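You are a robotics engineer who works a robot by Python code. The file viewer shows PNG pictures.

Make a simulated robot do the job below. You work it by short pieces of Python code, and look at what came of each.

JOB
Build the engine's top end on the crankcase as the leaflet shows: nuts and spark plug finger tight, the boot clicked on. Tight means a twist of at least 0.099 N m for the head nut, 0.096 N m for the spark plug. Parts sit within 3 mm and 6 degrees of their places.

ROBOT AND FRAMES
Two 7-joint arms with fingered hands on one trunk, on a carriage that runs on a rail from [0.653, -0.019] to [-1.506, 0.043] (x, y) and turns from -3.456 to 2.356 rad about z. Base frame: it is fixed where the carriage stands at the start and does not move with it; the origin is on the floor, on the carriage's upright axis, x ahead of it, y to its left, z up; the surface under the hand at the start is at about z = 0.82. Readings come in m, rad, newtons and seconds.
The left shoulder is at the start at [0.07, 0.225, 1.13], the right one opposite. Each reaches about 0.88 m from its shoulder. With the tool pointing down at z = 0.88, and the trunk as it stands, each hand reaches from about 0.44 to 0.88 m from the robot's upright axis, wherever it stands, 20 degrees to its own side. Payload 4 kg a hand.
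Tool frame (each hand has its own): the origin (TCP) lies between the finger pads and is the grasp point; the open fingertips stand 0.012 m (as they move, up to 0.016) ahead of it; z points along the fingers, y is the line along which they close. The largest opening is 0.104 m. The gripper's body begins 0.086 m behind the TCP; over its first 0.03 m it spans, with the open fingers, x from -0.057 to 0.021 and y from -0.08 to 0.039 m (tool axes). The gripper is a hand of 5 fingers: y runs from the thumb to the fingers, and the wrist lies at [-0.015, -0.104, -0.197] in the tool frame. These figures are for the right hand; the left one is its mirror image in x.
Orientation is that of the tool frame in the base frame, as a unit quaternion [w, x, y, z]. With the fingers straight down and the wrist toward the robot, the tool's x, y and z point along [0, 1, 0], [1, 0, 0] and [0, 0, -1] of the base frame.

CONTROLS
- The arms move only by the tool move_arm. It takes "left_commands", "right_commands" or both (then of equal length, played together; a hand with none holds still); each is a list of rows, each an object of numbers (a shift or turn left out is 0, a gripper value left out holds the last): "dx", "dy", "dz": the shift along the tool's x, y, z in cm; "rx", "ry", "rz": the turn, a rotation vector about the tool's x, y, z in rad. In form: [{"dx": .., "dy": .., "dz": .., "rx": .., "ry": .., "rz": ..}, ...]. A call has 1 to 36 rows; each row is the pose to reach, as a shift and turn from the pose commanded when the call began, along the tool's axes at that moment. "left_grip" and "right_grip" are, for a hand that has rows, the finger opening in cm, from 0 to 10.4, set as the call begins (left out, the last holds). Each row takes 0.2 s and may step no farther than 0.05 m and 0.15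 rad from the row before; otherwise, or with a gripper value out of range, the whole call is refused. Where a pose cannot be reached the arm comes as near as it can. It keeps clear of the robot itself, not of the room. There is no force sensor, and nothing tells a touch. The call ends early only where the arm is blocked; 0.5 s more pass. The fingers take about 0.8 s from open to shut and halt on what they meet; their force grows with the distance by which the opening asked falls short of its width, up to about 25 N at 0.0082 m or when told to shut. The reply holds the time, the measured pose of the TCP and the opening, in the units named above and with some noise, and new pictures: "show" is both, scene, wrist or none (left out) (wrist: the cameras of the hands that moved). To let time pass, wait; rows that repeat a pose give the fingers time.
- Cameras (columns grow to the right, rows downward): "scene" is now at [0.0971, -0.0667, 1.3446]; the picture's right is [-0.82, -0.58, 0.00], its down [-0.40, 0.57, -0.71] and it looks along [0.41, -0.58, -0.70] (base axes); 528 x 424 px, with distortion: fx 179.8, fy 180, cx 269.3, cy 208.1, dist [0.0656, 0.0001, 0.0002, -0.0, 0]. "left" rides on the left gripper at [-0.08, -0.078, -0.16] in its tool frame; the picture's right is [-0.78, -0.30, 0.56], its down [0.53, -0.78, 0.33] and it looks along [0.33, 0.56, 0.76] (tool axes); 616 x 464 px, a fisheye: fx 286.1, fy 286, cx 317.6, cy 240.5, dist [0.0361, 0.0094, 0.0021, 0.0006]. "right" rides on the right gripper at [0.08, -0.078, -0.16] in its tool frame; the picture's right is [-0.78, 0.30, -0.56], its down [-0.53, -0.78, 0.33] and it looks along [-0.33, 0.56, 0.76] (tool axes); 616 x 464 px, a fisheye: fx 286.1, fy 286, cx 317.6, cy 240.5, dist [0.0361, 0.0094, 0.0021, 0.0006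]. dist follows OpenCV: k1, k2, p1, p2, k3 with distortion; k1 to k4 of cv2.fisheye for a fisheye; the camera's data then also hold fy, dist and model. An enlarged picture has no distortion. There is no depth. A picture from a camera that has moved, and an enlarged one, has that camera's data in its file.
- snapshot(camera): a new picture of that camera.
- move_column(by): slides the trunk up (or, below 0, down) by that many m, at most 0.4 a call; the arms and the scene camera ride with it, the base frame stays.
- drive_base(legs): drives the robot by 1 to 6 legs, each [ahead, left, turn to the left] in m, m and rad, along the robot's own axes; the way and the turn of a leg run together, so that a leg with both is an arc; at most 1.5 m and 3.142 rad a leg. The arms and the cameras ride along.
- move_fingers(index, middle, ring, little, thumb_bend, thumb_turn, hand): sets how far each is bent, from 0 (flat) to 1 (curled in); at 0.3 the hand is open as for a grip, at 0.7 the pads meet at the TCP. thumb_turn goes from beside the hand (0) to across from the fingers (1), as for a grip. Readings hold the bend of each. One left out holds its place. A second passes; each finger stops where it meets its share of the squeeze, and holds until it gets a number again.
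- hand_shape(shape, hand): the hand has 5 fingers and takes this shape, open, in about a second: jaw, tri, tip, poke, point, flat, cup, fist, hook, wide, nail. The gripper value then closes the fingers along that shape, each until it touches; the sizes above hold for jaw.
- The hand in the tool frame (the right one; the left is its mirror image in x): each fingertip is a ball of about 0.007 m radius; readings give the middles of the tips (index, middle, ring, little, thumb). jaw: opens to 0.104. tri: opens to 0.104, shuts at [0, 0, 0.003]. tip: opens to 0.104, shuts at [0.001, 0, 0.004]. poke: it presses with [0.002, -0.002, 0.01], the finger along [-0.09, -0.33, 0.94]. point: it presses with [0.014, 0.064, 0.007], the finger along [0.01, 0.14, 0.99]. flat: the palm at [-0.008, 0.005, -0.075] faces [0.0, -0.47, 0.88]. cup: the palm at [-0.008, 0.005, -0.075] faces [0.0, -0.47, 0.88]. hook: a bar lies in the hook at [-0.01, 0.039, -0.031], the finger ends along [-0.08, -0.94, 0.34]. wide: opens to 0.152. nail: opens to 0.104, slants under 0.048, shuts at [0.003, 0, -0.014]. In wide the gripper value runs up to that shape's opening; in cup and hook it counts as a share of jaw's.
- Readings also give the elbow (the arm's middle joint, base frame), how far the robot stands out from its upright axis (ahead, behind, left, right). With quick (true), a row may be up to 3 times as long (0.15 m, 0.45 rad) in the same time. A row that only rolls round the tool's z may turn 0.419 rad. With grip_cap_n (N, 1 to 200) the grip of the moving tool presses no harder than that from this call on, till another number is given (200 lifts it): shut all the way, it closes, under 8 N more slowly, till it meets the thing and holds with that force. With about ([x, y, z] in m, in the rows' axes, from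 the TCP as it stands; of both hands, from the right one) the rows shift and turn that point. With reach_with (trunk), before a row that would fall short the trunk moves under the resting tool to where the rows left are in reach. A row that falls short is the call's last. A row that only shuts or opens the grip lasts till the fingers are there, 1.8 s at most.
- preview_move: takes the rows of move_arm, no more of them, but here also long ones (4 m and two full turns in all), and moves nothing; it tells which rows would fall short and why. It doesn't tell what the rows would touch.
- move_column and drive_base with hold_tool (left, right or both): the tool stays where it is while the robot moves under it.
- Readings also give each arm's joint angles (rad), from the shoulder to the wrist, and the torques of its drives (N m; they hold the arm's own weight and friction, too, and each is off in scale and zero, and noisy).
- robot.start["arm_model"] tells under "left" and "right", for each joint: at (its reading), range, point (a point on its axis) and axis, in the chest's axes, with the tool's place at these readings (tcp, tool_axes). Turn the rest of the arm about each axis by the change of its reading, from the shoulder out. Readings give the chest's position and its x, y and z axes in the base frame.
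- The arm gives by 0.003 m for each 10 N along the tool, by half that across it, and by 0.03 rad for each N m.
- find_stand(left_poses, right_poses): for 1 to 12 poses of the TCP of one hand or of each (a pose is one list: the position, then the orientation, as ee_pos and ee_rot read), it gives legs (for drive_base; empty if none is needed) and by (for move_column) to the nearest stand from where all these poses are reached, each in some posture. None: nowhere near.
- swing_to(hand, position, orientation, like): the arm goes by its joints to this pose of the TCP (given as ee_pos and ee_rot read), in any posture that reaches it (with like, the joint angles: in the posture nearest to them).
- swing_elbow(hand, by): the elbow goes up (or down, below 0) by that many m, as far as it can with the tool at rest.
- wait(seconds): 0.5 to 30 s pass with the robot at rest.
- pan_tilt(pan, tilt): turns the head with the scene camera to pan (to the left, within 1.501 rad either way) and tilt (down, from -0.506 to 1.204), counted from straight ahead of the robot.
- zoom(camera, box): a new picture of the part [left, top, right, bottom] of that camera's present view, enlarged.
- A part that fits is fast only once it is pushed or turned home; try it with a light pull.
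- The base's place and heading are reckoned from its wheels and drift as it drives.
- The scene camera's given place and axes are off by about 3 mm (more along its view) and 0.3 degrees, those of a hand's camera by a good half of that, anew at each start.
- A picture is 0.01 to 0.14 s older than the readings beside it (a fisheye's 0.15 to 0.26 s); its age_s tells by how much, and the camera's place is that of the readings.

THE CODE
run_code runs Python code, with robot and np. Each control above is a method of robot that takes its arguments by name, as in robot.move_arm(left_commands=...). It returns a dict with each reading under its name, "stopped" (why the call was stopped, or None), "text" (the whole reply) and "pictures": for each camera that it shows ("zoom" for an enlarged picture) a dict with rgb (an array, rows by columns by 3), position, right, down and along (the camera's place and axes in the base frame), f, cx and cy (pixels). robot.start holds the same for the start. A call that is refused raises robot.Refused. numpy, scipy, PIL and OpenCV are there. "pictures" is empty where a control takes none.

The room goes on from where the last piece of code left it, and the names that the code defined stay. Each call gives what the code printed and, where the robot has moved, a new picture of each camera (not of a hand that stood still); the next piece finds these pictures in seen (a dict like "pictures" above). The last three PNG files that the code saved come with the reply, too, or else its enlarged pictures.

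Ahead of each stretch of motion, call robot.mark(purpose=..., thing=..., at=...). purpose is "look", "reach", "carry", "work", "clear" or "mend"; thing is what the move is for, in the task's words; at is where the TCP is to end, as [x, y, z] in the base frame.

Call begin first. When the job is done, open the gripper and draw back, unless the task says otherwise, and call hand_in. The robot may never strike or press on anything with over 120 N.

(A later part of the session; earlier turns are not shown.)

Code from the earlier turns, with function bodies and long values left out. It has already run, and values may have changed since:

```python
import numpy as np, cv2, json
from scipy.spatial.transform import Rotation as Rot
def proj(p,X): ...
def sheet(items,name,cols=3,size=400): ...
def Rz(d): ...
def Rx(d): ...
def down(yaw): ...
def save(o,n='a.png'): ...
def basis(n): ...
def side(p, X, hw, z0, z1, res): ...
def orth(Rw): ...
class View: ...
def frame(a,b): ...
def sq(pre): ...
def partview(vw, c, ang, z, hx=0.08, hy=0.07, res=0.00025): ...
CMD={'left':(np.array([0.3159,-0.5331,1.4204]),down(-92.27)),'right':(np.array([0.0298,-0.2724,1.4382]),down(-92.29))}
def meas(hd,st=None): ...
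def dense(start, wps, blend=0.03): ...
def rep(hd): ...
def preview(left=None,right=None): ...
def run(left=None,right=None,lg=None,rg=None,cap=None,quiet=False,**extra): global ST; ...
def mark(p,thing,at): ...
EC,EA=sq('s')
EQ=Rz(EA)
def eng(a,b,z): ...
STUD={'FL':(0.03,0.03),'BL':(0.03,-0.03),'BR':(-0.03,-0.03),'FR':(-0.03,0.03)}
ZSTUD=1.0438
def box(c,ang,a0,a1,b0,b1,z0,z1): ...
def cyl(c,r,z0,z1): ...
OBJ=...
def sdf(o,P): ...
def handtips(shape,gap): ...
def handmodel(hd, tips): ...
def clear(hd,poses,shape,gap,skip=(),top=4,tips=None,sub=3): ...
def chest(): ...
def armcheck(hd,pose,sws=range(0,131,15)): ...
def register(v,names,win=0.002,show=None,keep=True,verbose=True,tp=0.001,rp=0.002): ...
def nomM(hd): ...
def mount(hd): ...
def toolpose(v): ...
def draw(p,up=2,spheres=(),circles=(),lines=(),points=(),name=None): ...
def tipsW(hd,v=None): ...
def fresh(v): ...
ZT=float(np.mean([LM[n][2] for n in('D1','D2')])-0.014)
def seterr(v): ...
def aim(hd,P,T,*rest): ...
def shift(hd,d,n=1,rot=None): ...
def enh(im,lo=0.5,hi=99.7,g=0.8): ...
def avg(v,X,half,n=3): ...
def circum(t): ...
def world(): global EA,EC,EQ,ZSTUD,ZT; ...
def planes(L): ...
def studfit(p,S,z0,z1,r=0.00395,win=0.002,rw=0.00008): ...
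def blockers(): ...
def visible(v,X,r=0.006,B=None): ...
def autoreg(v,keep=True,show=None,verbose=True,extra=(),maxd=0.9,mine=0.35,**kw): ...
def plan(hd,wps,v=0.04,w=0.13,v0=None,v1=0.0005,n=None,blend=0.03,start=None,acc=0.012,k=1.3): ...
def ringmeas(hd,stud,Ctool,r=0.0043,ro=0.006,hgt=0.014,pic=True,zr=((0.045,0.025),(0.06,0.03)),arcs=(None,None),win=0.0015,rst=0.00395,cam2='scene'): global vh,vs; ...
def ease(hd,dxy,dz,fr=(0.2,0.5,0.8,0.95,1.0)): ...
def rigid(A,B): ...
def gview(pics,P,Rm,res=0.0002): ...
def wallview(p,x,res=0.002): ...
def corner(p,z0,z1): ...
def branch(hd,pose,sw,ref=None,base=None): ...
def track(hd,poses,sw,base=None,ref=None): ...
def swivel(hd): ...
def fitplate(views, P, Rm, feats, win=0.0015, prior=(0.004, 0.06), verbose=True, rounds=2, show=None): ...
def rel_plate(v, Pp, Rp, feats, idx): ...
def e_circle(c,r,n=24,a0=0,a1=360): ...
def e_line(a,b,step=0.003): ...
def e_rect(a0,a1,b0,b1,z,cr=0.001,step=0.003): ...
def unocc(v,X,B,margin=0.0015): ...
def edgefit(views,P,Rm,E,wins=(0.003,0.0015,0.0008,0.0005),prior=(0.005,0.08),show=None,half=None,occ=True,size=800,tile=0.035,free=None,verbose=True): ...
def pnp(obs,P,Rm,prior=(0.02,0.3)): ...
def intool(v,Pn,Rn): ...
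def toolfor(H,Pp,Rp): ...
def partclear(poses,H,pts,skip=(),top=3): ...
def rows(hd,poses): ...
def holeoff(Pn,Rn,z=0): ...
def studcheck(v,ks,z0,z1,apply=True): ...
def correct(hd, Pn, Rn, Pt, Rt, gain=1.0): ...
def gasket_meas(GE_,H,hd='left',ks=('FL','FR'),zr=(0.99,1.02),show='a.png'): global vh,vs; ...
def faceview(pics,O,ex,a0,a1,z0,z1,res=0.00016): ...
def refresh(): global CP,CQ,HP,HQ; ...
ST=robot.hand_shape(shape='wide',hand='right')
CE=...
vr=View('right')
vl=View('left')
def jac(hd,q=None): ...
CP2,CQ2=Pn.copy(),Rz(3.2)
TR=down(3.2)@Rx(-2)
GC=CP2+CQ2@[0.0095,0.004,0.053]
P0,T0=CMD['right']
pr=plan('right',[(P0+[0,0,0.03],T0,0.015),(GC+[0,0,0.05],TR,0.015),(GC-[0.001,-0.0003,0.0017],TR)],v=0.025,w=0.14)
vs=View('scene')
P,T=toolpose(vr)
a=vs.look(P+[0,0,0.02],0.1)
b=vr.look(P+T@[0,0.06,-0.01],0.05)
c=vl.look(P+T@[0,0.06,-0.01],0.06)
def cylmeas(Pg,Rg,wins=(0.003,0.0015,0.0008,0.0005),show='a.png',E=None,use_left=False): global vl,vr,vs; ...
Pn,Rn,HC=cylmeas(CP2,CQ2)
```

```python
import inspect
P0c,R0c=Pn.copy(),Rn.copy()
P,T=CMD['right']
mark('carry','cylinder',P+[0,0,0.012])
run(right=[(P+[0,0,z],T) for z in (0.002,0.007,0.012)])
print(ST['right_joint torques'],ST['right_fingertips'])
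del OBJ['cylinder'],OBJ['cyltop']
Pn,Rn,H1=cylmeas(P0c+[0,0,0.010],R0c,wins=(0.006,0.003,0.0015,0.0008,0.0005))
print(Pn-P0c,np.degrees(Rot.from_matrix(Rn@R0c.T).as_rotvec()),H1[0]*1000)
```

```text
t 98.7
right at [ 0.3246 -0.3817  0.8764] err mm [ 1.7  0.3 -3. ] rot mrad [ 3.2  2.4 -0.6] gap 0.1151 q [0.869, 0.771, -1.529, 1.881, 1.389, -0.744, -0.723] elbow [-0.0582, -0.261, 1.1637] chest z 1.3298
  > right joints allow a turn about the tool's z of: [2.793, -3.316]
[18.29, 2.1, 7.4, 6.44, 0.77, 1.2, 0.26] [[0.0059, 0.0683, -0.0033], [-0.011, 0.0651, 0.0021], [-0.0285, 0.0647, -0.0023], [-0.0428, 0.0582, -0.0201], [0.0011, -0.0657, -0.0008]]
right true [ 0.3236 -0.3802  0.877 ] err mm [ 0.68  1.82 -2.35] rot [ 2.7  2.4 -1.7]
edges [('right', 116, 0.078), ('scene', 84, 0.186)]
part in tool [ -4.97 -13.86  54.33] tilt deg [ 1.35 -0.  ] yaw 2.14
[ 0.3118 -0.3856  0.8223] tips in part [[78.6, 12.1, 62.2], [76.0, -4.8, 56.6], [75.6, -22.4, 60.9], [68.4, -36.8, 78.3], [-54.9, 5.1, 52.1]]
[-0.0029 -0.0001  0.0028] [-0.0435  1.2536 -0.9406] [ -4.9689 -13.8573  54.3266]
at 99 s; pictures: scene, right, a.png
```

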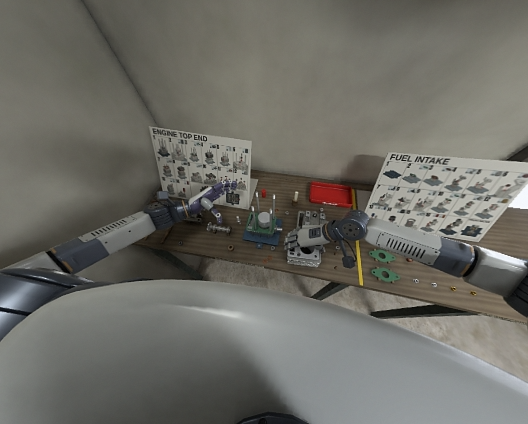

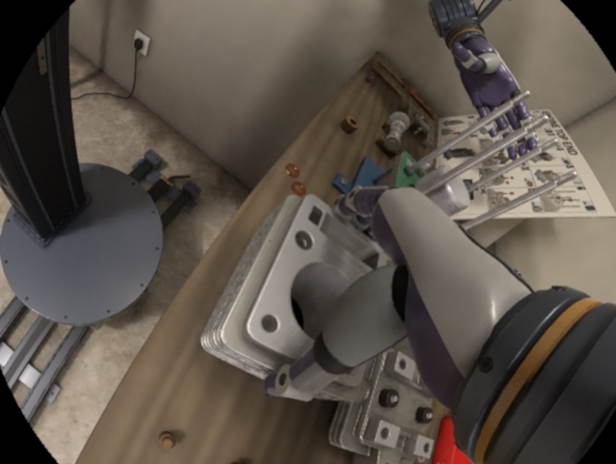

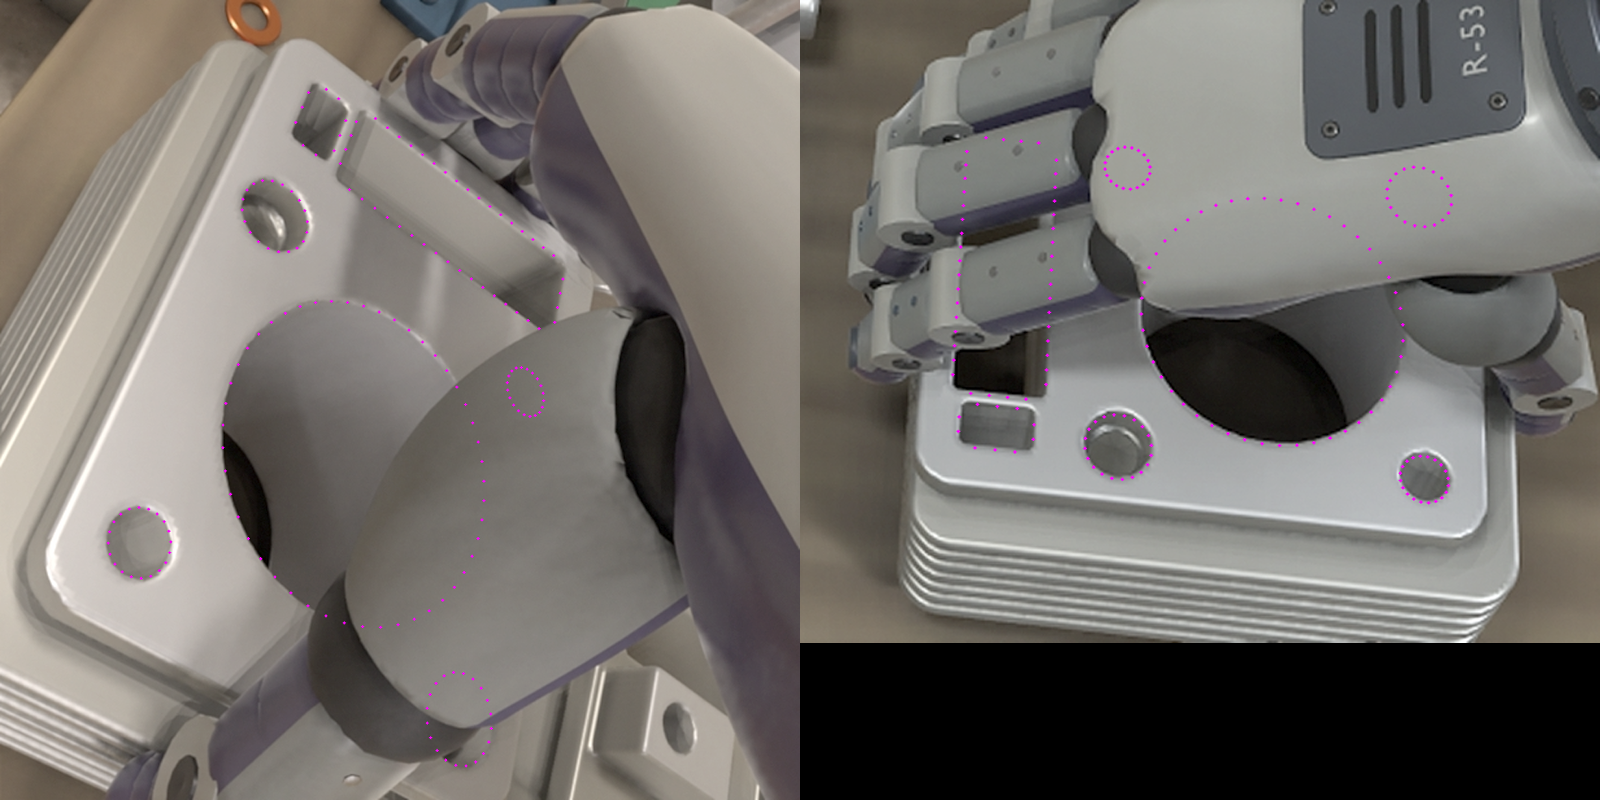

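```python
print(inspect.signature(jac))
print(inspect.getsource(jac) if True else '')
Pn,Rn,H2=cylmeas(Pn,Rn,wins=(0.002,0.0008,0.0005))
print(Pn-P0c,np.degrees(Rot.from_matrix(Rn@R0c.T).as_rotvec()),H2[0]*1000)
r=robot.snapshot(camera='right'); print(r['text'][:1500])
```

```text
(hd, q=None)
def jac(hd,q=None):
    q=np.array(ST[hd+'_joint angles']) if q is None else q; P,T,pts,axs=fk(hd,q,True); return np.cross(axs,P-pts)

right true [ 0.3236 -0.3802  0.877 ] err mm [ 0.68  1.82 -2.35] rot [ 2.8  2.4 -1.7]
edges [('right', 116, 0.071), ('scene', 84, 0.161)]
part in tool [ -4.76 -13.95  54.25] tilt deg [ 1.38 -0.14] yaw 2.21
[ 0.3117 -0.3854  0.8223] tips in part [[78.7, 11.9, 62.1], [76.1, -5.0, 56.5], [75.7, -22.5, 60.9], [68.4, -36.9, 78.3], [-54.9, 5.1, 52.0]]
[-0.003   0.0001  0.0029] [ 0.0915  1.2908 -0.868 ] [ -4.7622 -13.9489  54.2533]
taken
at 99 s; pictures: a.png
```

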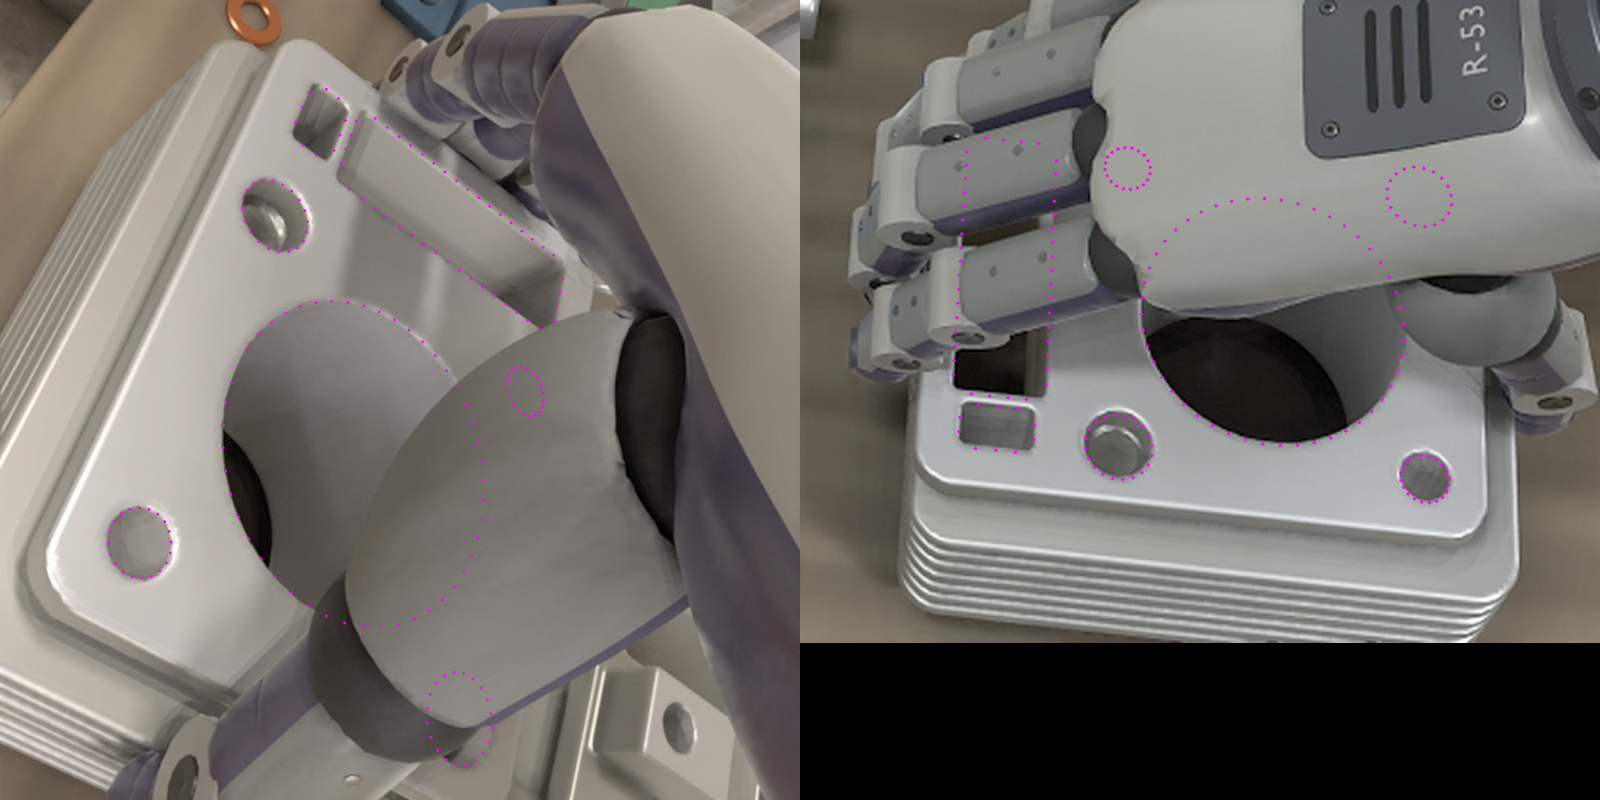

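```python
J=jac('right'); print(J)
t1=np.array([18.29, 2.1, 7.4, 6.44, 0.77, 1.2, 0.26]); t0=np.array([12.62, 5.31, 3.29, 2.51, -0.01, -0.47, 0.25])
print(np.linalg.lstsq(J,t1-t0,rcond=None)[0], np.linalg.lstsq(J[:,2:],t1-t0,rcond=None)[0])
print(np.linalg.lstsq(J[:4],t1[:4]-[13.0,3.5,4.6,3.6],rcond=None)[0], np.linalg.lstsq(J[:4,2:],t1[:4]-[13.0,3.5,4.6,3.6],rcond=None)[0])
vs=View('scene'); vl=View('left')
a=vs.look(Pn+[0,0.05,0.01],0.09); b=vl.look(Pn+[0.05,0,0.02],0.09)
sheet([draw(a,2),draw(b,2)],'a.png',2,800)
```

```text
[[ 0.4529  0.      0.3021]
 [ 0.1251 -0.5231 -0.1058]
 [ 0.3914  0.1082  0.3002]
 [-0.2935  0.2605  0.2437]
 [-0.1456  0.0774  0.063 ]
 [ 0.1313  0.1646  0.0748]
 [-0.0362  0.0083  0.0095]]
[ 1.2721  3.2024 13.9989] [16.8882]
[ 0.6689 -0.225  12.6983] [13.0133]
at 99 s; pictures: a.png
```

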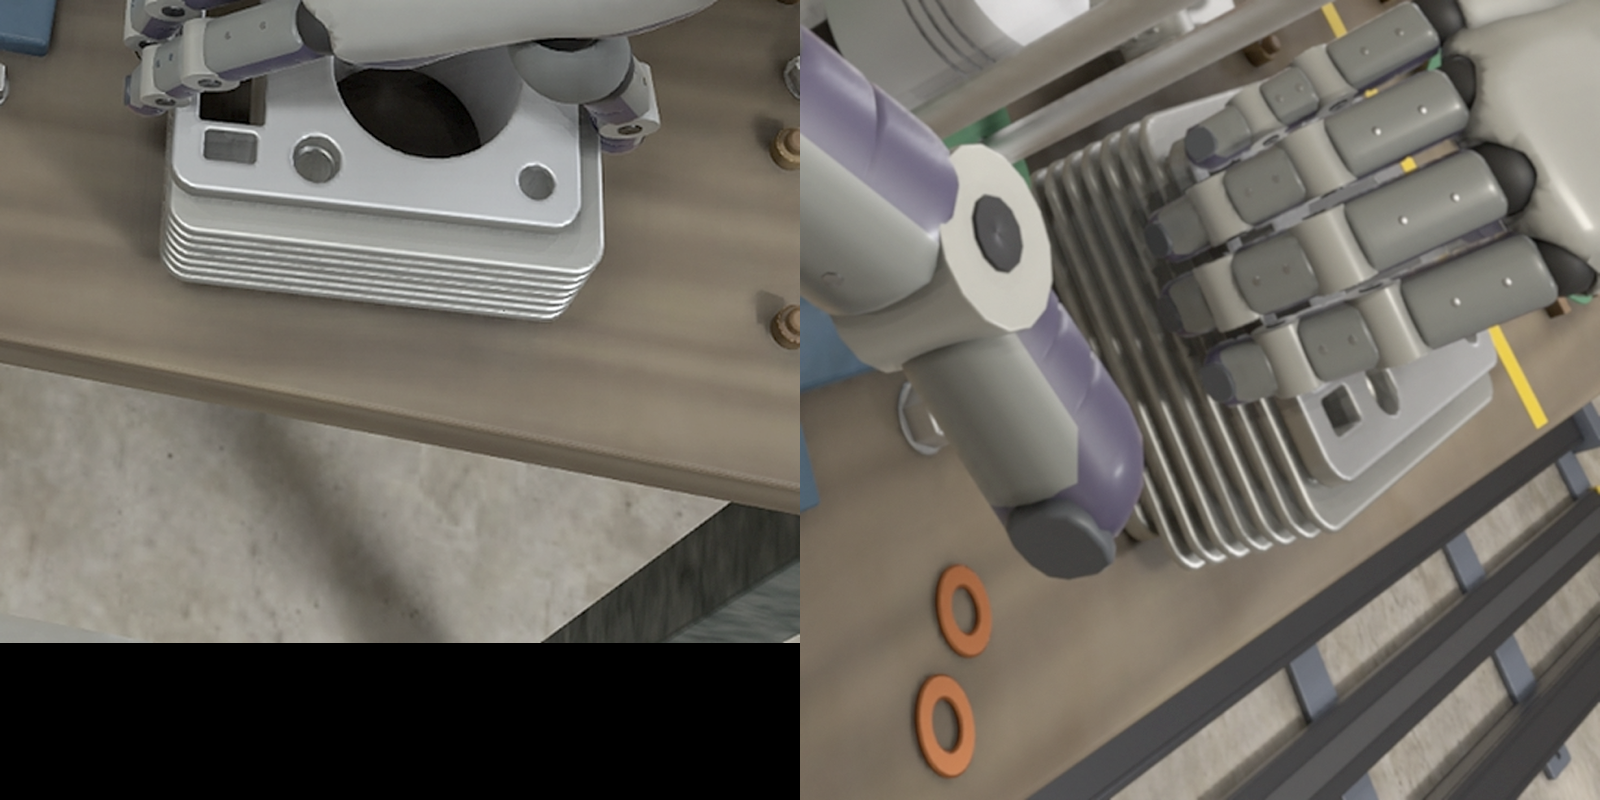

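```python
P,T=CMD['right']
run(right=[(P+[0,0,z],T) for z in (0.002,0.007,0.012)])
print(ST['right_joint torques'],ST['right_fingertips'])
Pn,Rn,H3=cylmeas(Pn+[0,0,0.011],Rn,wins=(0.005,0.003,0.0015,0.0008,0.0005))
print(Pn-P0c,np.degrees(Rot.from_matrix(Rn@R0c.T).as_rotvec()),H3[0]*1000)
```

```text
t 99.9
right at [ 0.324  -0.3827  0.8916] err mm [ 1.1 -0.7  0.2] rot mrad [ 3.2  2.4 -0.6] gap 0.1146 q [0.888, 0.782, -1.517, 1.916, 1.389, -0.766, -0.696] elbow [-0.0612, -0.2606, 1.1729] chest z 1.3299
  > right joints allow a turn about the tool's z of: [2.793, -3.316]
[17.87, 2.0, 7.53, 6.04, 0.86, 1.28, 0.21] [[0.0057, 0.0686, -0.0041], [-0.0104, 0.0666, 0.0018], [-0.0266, 0.0675, -0.0038], [-0.0424, 0.0561, -0.0185], [0.0011, -0.0628, 0.0001]]
right true [ 0.3237 -0.3813  0.8919] err mm [0.81 0.67 0.53] rot [ 3.   3.2 -0.8]
edges [('right', 116, 0.085), ('scene', 84, 0.102)]
part in tool [ -3.2  -10.3   55.57] tilt deg [ 0.17 -1.7 ] yaw 2.21
[ 0.3154 -0.3848  0.836 ] tips in part [[76.7, 11.8, 62.0], [75.2, -4.5, 56.5], [76.1, -20.5, 62.5], [64.5, -36.1, 77.2], [-54.4, 4.8, 53.6]]
[0.0006 0.0007 0.0166] [ 1.6674  0.0897 -0.8721] [ -3.204  -10.2962  55.5688]
at 100 s; pictures: scene, right, a.png
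```

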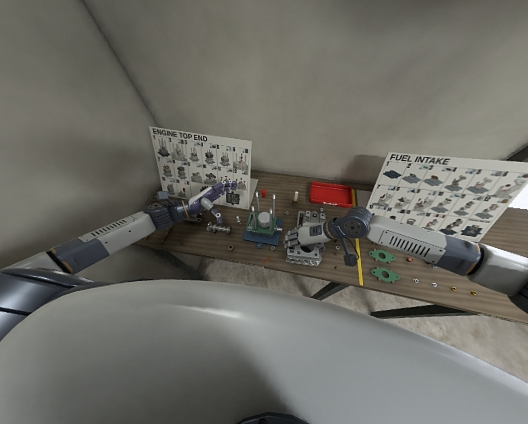

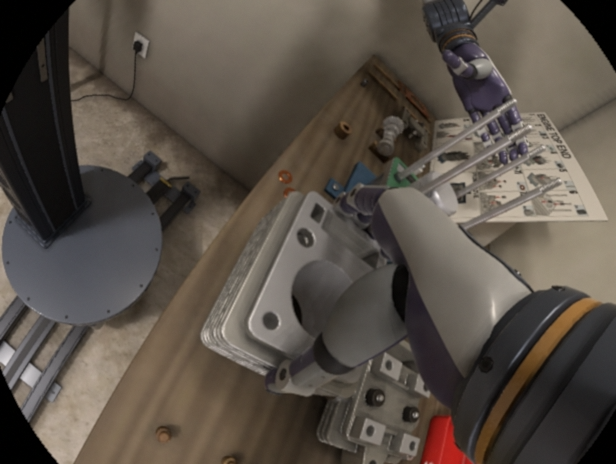

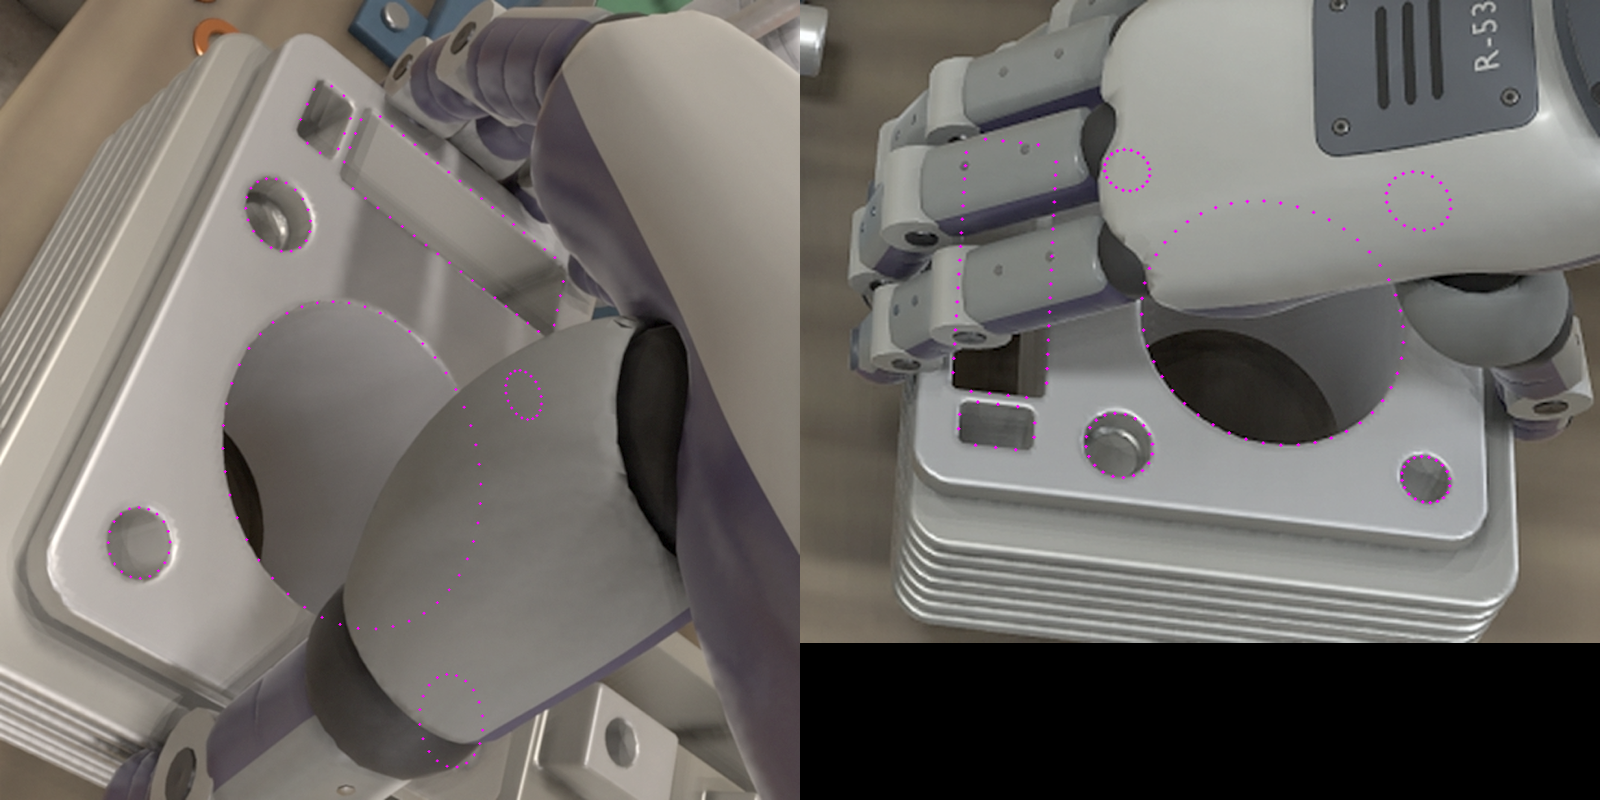

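```python
ST=robot.wait(seconds=1.5)
print(ST['t'],ST['right_joint torques'],ST['right_fingertips'],ST['right_bend'])
Pn,Rn,H4=cylmeas(Pn,Rn,wins=(0.003,0.0015,0.0008,0.0005),show=None)
print(Pn-P0c,np.degrees(Rot.from_matrix(Rn@R0c.T).as_rotvec()),H4[0]*1000)
```

```text
101.4 [17.64, 1.54, 7.54, 5.9, 0.83, 1.34, 0.17] [[0.0065, 0.0678, -0.003], [-0.0104, 0.0666, 0.0018], [-0.0266, 0.0675, -0.0038], [-0.0433, 0.0563, -0.0194], [-0.0002, -0.0635, -0.0009]] [0.25, 0.26, 0.25, 0.31, 0.38, 0.97]
right true [ 0.3248 -0.3808  0.8921] err mm [1.86 1.16 0.77] rot [ 1.2  3.  -0.5]
edges [('right', 109, 0.072), ('scene', 83, 0.103)]
part in tool [ -3.99 -12.9   53.12] tilt deg [ 1.29 -0.61] yaw 2.21
[ 0.3138 -0.3854  0.8386] tips in part [[77.4, 12.4, 60.3], [76.7, -4.5, 55.6], [77.6, -20.7, 61.4], [65.8, -37.4, 76.5], [-53.5, 3.4, 51.2]]
[-0.0009  0.0002  0.0192] [ 0.5614  1.2014 -0.8779] [ -3.9914 -12.9035  53.1155]
at 101 s; pictures: scene, 1520_zoom.png, 1521_zoom.png, 1522_zoom.png
```

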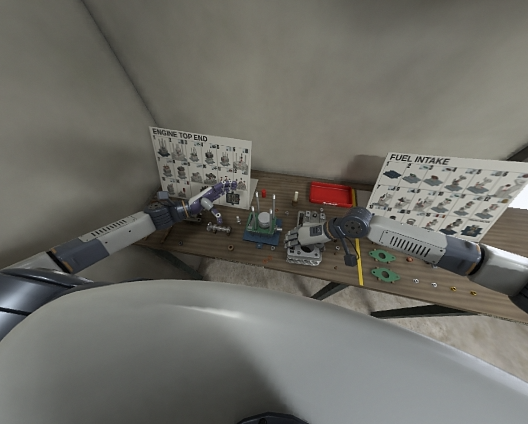

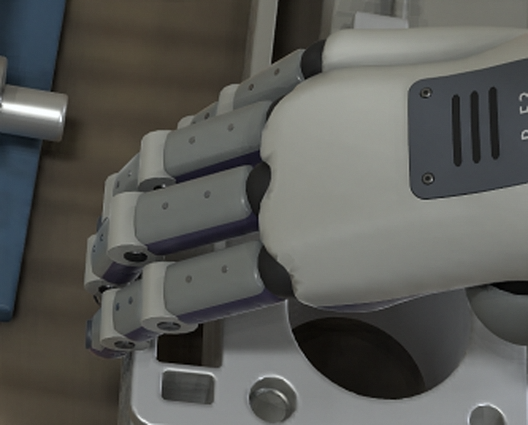

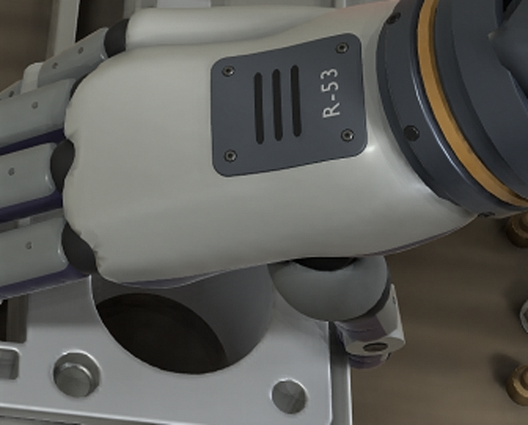

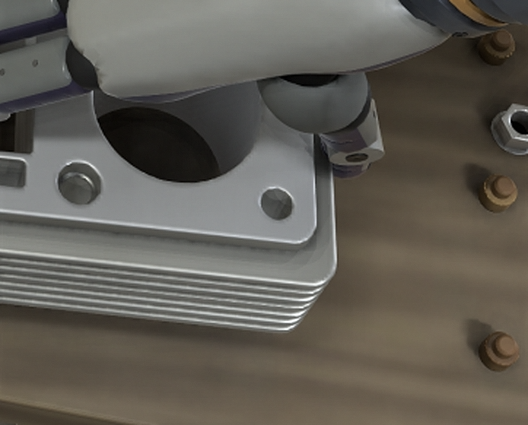

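```python
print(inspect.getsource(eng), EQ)
Pt=eng(0,0,ZSTUD+0.010); Rt=Rz(EA)
Pc,Tc=correct('right',Pn,Rn,Pt,Rt)
P,T=CMD['right']
print(Pt,Pc)
mid=np.array([P[0]+0.02,P[1]-0.02,Pc[2]+0.006])
path=plan('right',[(mid,Tc,0.07),(Pc+[-0.03,0.012,0.004],Tc,0.02),(Pc,Tc)],v=0.032,v0=0.002,acc=0.008)
print(len(path)); print(np.array([p[0] for p in path]))
pts=np.array([[a,b,z] for a in np.linspace(-0.05,0.07,13) for b in np.linspace(-0.05,0.05,11) for z in (0,0.02,0.04,0.06)])
print(partclear(path,H4,pts,top=5))
print(clear('right',path,'wide',0.118))
print(preview(right=path))
low=[(Pc+[0,0,-z],Tc) for z in np.arange(0.01,0.135,0.02)]
print(preview(right=path+low))
for z in (0.10,0.11,0.12,0.125,0.13,0.135,0.14): print(z,round(Pt[2]-z,4),clear('right',[(Pc+[0,0,-z],Tc)],'wide',0.118,tips=np.array(ST['right_fingertips'])))
```

```text
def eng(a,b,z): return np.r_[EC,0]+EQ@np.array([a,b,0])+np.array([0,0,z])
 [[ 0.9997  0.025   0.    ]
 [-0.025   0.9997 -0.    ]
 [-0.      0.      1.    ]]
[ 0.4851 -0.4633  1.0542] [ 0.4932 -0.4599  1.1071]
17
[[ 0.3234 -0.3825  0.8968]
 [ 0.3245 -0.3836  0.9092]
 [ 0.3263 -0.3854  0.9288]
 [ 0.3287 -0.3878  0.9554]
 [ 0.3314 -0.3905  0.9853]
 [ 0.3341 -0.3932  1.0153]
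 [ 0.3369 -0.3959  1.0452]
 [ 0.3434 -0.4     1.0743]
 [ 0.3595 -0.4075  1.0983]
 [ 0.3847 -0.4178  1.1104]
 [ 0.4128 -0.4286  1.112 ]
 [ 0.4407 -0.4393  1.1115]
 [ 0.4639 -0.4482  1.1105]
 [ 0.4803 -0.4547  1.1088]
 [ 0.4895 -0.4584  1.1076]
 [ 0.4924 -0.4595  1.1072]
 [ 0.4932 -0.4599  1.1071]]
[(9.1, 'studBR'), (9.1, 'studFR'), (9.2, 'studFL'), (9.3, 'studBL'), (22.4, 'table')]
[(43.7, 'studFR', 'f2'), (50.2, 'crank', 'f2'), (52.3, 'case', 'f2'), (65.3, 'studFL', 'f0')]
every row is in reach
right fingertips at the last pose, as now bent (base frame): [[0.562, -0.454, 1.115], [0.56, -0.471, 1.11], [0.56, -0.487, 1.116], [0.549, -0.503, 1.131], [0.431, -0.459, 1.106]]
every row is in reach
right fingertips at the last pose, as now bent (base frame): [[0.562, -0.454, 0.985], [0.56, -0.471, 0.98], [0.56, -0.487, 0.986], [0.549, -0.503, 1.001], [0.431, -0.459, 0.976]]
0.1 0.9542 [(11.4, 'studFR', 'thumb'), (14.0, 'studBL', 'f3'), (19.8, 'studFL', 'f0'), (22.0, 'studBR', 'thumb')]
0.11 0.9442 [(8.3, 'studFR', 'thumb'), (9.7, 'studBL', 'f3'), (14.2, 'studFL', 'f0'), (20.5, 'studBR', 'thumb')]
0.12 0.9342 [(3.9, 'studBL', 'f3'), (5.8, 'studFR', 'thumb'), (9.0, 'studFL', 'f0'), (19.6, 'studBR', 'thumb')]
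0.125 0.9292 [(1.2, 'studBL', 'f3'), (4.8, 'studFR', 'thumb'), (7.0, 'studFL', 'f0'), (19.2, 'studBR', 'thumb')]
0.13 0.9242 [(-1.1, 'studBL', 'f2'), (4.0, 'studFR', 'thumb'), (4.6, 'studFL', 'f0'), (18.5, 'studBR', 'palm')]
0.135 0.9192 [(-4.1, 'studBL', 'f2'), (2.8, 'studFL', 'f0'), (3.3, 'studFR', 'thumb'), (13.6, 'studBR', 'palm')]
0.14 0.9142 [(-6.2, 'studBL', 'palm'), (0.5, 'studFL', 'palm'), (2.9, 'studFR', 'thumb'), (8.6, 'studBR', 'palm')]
at 101 s; pictures: scene
```

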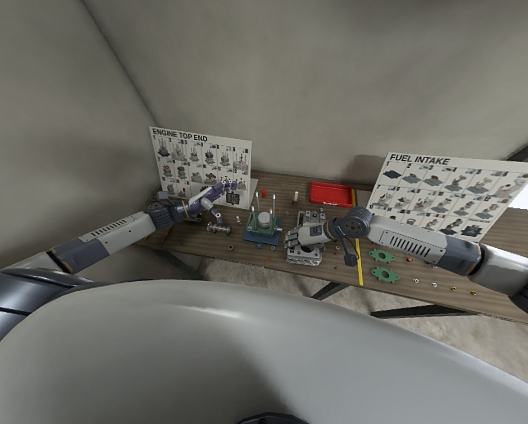

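```python
mid=np.array([P[0]+0.02,P[1]-0.02,Pc[2]+0.016])
path=plan('right',[(mid,Tc,0.07),(Pc+[-0.03,0.012,0.008],Tc,0.02),(Pc,Tc)],v=0.032,v0=0.002,acc=0.008)
mark('carry','cylinder',Pc)
run(right=path)
print(ST['right_joint torques'],ST['right_fingertips'],ST['right_bend'])
Pm,Tm=meas('right'); Pg=Pm+Tm@H4[0]; Rg=Tm@H4[1]
Pn,Rn,H5=cylmeas(Pg,Rg,wins=(0.005,0.003,0.0015,0.0008,0.0005))
print((Pn-Pt)*1000,np.degrees(Rot.from_matrix(Rn@Rt.T).as_rotvec()),H5[0]*1000)
```

```text
t 105.8
right at [ 0.4949 -0.4611  1.1068] err mm [ 1.7 -1.2 -0.3] rot mrad [2.  1.6 4.6] gap 0.1147 q [1.325, 0.316, -1.374, 1.765, 1.501, -1.04, -0.229] elbow [0.0692, -0.389, 1.2498] chest z 1.3278
  > right joints allow a turn about the tool's z of: [2.967, -2.793]
[23.77, -1.68, 10.0, 2.55, 0.36, 1.88, 0.23] [[0.0067, 0.0664, -0.0023], [-0.0111, 0.0647, 0.0019], [-0.0271, 0.0648, -0.0029], [-0.0427, 0.0559, -0.0178], [0.0, -0.0642, -0.0009]] [0.26, 0.27, 0.26, 0.32, 0.38, 0.97]
right true [ 0.4949 -0.4617  1.1081] err mm [ 1.67 -1.86  0.98] rot [6.5 1.3 3.3]
edges [('right', 104, 0.06), ('scene', 118, 0.338)]
part in tool [ -3.52 -10.48  56.79] tilt deg [-1.56 -1.51] yaw -0.99
[ 0.4876 -0.4655  1.0508] tips in part [[75.0, 13.1, 60.9], [73.7, -4.8, 57.2], [73.8, -20.6, 62.5], [64.7, -35.9, 77.6], [-55.4, 4.6, 56.0]]
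[ 2.4866 -2.2335 -3.3903] [ 1.5019 -1.5638  0.4597] [ -3.5226 -10.4816  56.7879]
at 106 s; pictures: scene, right, a.png
```

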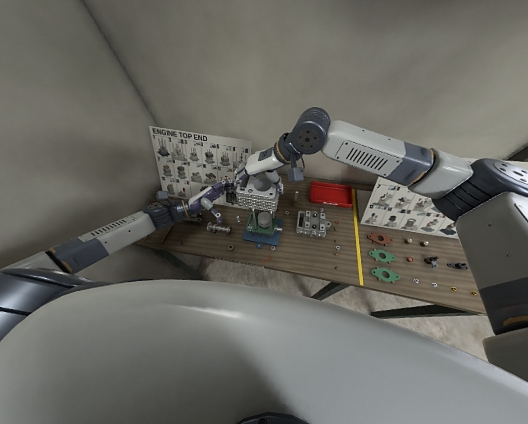

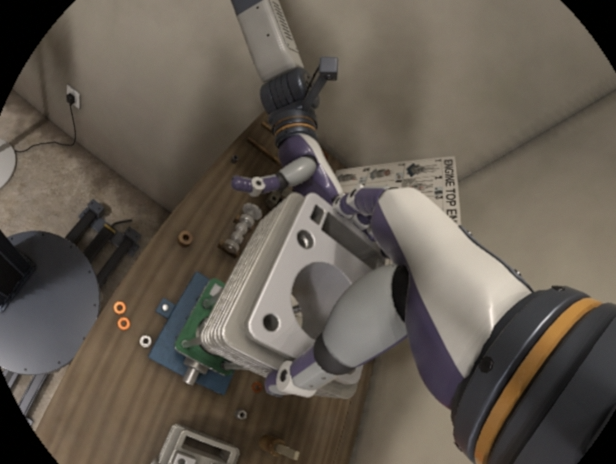

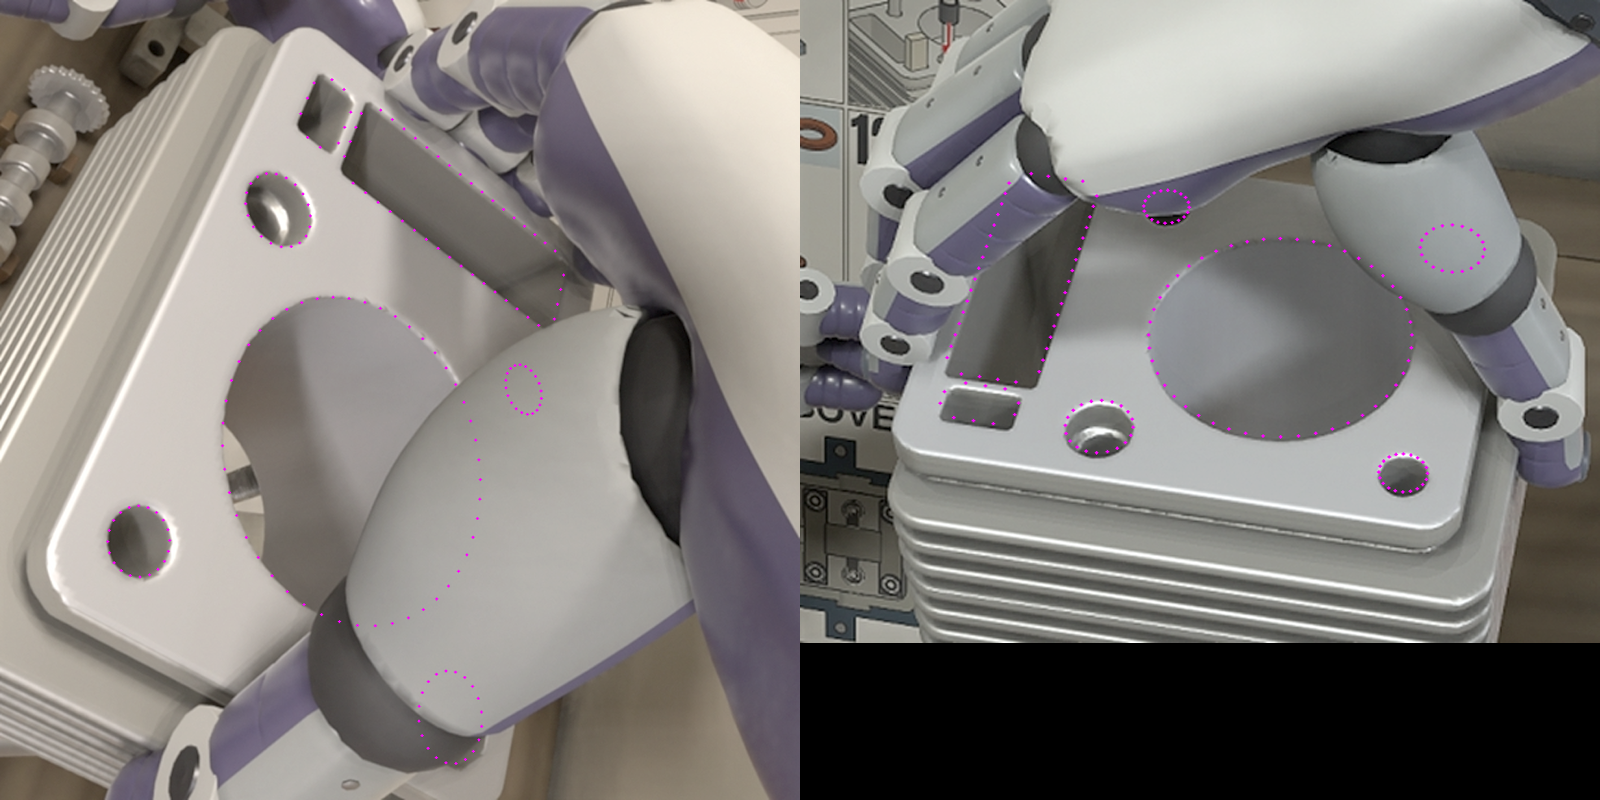

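```python
import time
vl=View('left'); vs=View('scene'); vr=View('right')
a=vl.look(eng(0.03,0,ZSTUD),0.07); b=vs.look(eng(0,0.03,ZSTUD),0.08)
print(vl.o, vs.o)
print([ (k,a.get(k)) for k in a if k!='rgb'])
sheet([draw(a,2),draw(b,2)],'a.png',2,800)
r=robot.snapshot(camera='left'); print({k:v for k,v in r.items() if k!='pictures'}); print({k:v for k,v in r['pictures']['left'].items() if k!='rgb'})
save(r['pictures']['left']['rgb'],'b.png')
```

```text
[ 0.7426 -0.3913  1.1132] [ 0.4093 -0.1289  1.528 ]
[('position', array([ 0.7426, -0.3913,  1.1132])), ('right', array([-0.7025,  0.3141,  0.6387])), ('down', array([-0.1908,  0.7814, -0.5942])), ('along', array([-0.6856, -0.5393, -0.489 ])), ('f', 879.9), ('cx', -96.9), ('cy', 179.9), ('age_s', 0.196), ('raw', {'position': array([ 0.7414, -0.3915,  1.1162]), 'right': array([-0.6999,  0.3135,  0.6417]), 'down': array([-0.1927,  0.7823, -0.5923]), 'along': array([-0.6878, -0.5382, -0.4871]), 'f': 879.9, 'cx': -96.9, 'cy': 179.9, 'age_s': 0.196, 'rgb': array([[[153, 142, 126],
        [152, 140, 124],
        [152, 141, 124],
        ...,
        [171, 166, 151],
        [171, 167, 152],
        [171, 169, 153]],

       [[151, 142, 125],
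        [152, 141, 125],
        [152, 141, 125],
        ...,
        [170, 166, 151],
        [171, 167, 152],
        [171, 167, 152]],

       [[151, 141, 124],
        [151, 141, 124],
        [151, 141, 124],
        ...,
        [170, 165, 150],
        [171, 167, 152],
        [172, 167, 152]],

       ...,

       [[187, 183, 172],
        [188, 184, 173],
        [186, 183, 171],
        ...,
        [135, 118, 100],
        [132, 115,  97],
        [129, 113,  94]],

       [[189, 185, 174],
        [187, 183, 171],
        [187, 183, 171],
        ...,
        [135, 119, 100],
        [131, 114,  96],
        [125, 109,  90]],

       [[189, 184, 173],
        [188, 184, 172],
        [188, 184, 172],
        ...,
        [134, 118,  99],
        [128, 112,  93],
        [115,  98,  80]]], shape=(616, 616, 3), dtype=uint8)}), ('cam', 'left')]
{'stopped': None, 'text': 'taken', 'taken': ''}
{'position': array([ 0.7414, -0.3915,  1.1162]), 'right': array([-0.6999,  0.3135,  0.6417]), 'down': array([-0.1927,  0.7823, -0.5923]), 'along': array([-0.6878, -0.5382, -0.4871]), 'f': 286.1, 'cx': 317.6, 'cy': 240.5, 'fy': 286.0, 'dist': array([0.0361, 0.0094, 0.0021, 0.0006]), 'model': 'fisheye', 'age_s': 0.196}
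at 106 s; pictures: a.png, b.png
```

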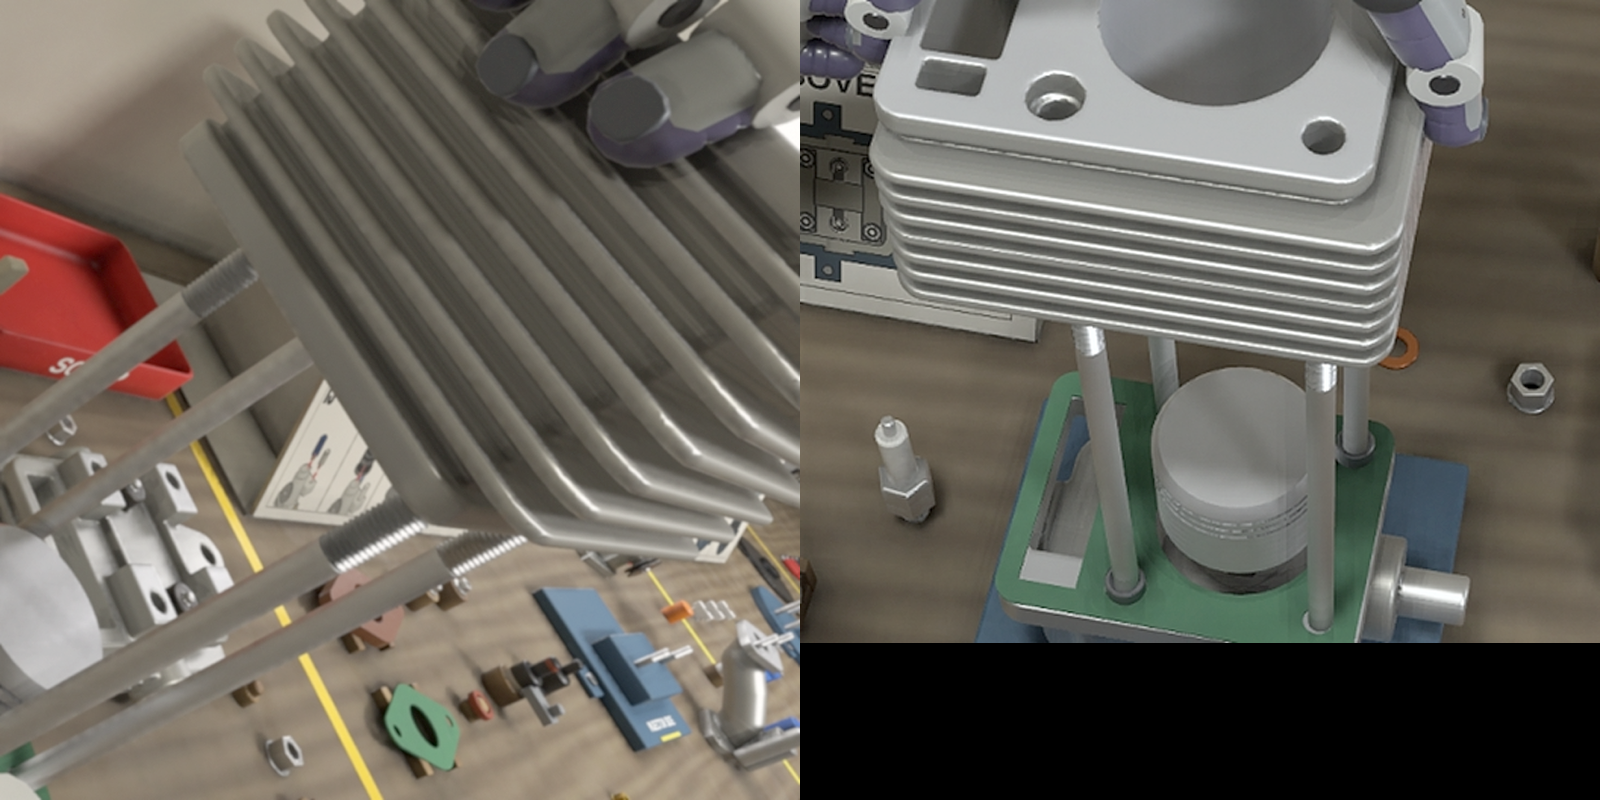

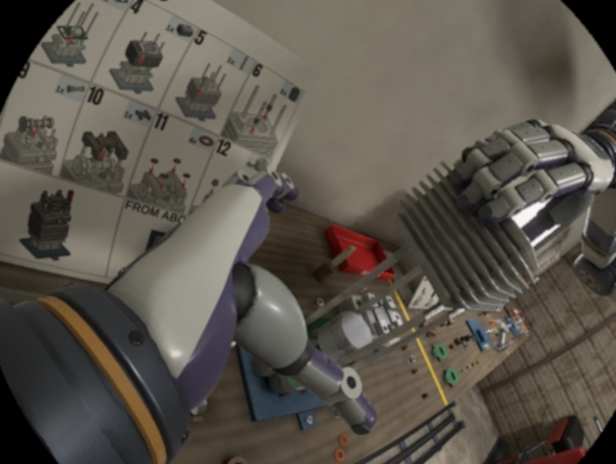

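```python
print(len(CE)); 
def relp(P,R,Pt_=None):
    Pt_=eng(0,0,ZSTUD) if Pt_ is None else Pt_
    return np.round(EQ.T@(P-Pt_)*1000,2), np.round(np.degrees(Rot.from_matrix(EQ.T@R).as_rotvec()),2)
vr=View('right'); autoreg(vr,win=0.004,keep=False)
vs=View('scene'); autoreg(vs,keep=False)
vl=View('left'); autoreg(vl,win=0.003,keep=False,mine=0.3)
for v,nm in ((vr,'a.png'),(vs,'b.png')):
    P_,R_=edgefit([v],Pn,Rn,CE,wins=(0.002,0.001,0.0005),prior=(0.005,0.05),show=nm); print(v.cam,relp(P_,R_))
```

```text
180
right reg [ 0.04 -2.15  1.45  5.51  0.19  1.08] {'W1': 0.02, 'W2': 0.02, 'W3': 0.2, 'scF': 0.13, 'rkFR': 0.2, 'rkBR': 1.08, 'hold': 0.05, 'D3': 0.22, 'N1': 0.14, 'N2': 0.06, 'sFL': 0.44, 'sBL': 0.42, 'sFR': 1.36}
scene reg [-0.09  0.06  0.03  0.05 -0.14 -0.01] {'W1': 0.03, 'W2': 0.01, 'W3': 0.19, 'W4': 0.03, 'scF': 0.08, 'hdFL': 0.05, 'hdBL': 0.06, 'hdBR': 0.03, 'hdFR': 0.04, 'hdP': 0.01, 'rkFR': 0.07, 'hold': 0.08, 'D3': 0.05, 'N1': 0.07, 'N2': 0.08, 'N3': 0.02, 'N4': 0.07}
left reg [-0.29  0.31  0.2  -0.35  0.63  0.53] {'W2': 0.05, 'W4': 0.61, 'scF': 0.15, 'hdFL': 0.08, 'hdBR': 0.04, 'hdP': 0.08, 'N2': 0.09, 'N4': 0.08}
edges [('right', 107, 0.068)]
right (array([ 0.78, -2.3 ,  7.94]), array([ 1.35, -0.73,  0.18]))
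edges [('scene', 119, 0.072)]
scene (array([ 0.78, -1.18,  8.38]), array([ 0.61, -0.77,  0.18]))
at 106 s; pictures: a.png, b.png
```

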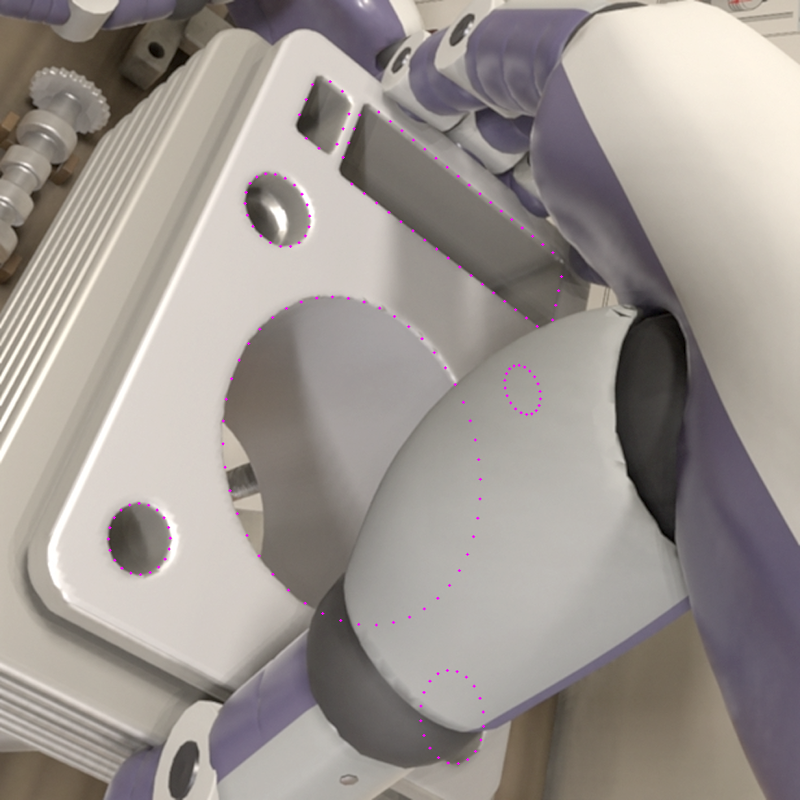

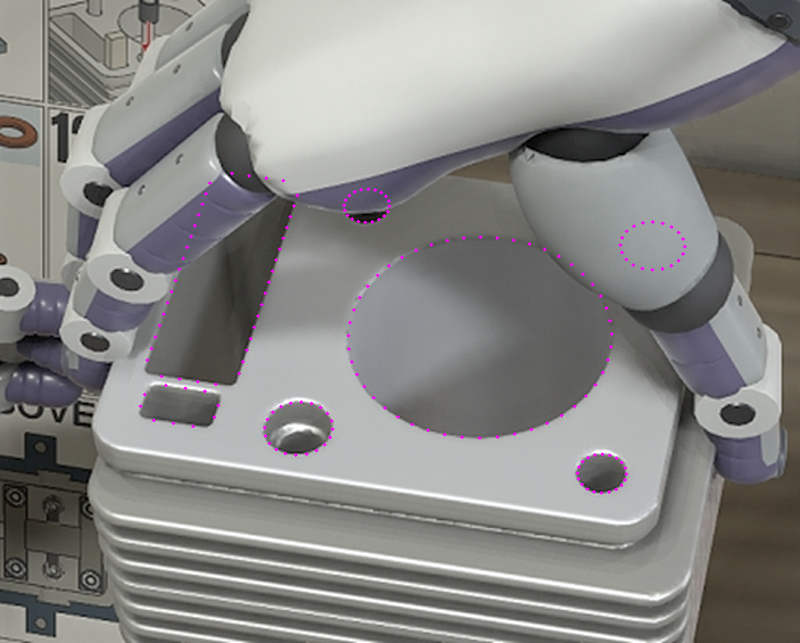

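```python
vr=View('right'); register(vr,['W1','W2','scF','rkFR','hold','D3','N1','N2','N3','hdFL','hdBL'],keep=False,show='b.png',win=0.004,tp=0.001,rp=0.001)
P_,R_=edgefit([vr],Pn,Rn,CE,wins=(0.002,0.001,0.0005),prior=(0.005,0.05)); print(relp(P_,R_))
P_,R_=edgefit([vr,vs],P_,R_,CE,wins=(0.002,0.001,0.0005),prior=(0.005,0.05)); print(relp(P_,R_))
p=vl.look(P_+[0.03,0,0.03],0.085); im=draw(p,2)
def rrect(a0,a1,b0,b1,r,z,n=8):
    o=[]
    for ca,cb,t0 in ((a1-r,b1-r,0),(a0+r,b1-r,90),(a0+r,b0+r,180),(a1-r,b0+r,270)):
        for t in np.radians(t0+np.linspace(0,90,n)): o.append([ca+r*np.cos(t),cb+r*np.sin(t),z])
    return np.array(o+o[:1])
def poly(im,p,X,col=(255,0,255),up=2):
    uv=(proj(p,X)+.5)*up-.5; cv2.polylines(im,[np.round(uv*8).astype(np.int32)],False,col,1,cv2.LINE_AA,3)
poly(im,p,P_+rrect(-.042,.070,-.042,.042,.006,0)@R_.T)
poly(im,p,P_+rrect(-.05,.069,-.05,.05,.008,0.0125)@R_.T,(0,255,0))
poly(im,p,P_+rrect(-.05,.069,-.05,.05,.008,0.060)@R_.T,(0,255,0))
for k in STUD: poly(im,p,np.array([eng(*STUD[k],z) for z in (0.9,ZSTUD)]),(255,255,0))
save(im,'a.png')
```

```text
right reg [-0.05  0.34  1.03  0.22 -0.27  0.24] {'W1': 0.1, 'W2': 0.11, 'scF': 0.3, 'rkFR': 0.05, 'hold': 0.11, 'D3': 0.03, 'N1': 0.06, 'N2': 0.04}
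edges [('right', 109, 0.077)]
(array([ 0.63, -0.91,  8.05]), array([ 1.07, -0.73,  0.13]))
edges [('right', 108, 0.061), ('scene', 119, 0.09)]
(array([ 1.14, -1.23,  7.62]), array([ 0.95, -0.92,  0.15]))
at 106 s; pictures: b.png, a.png
```

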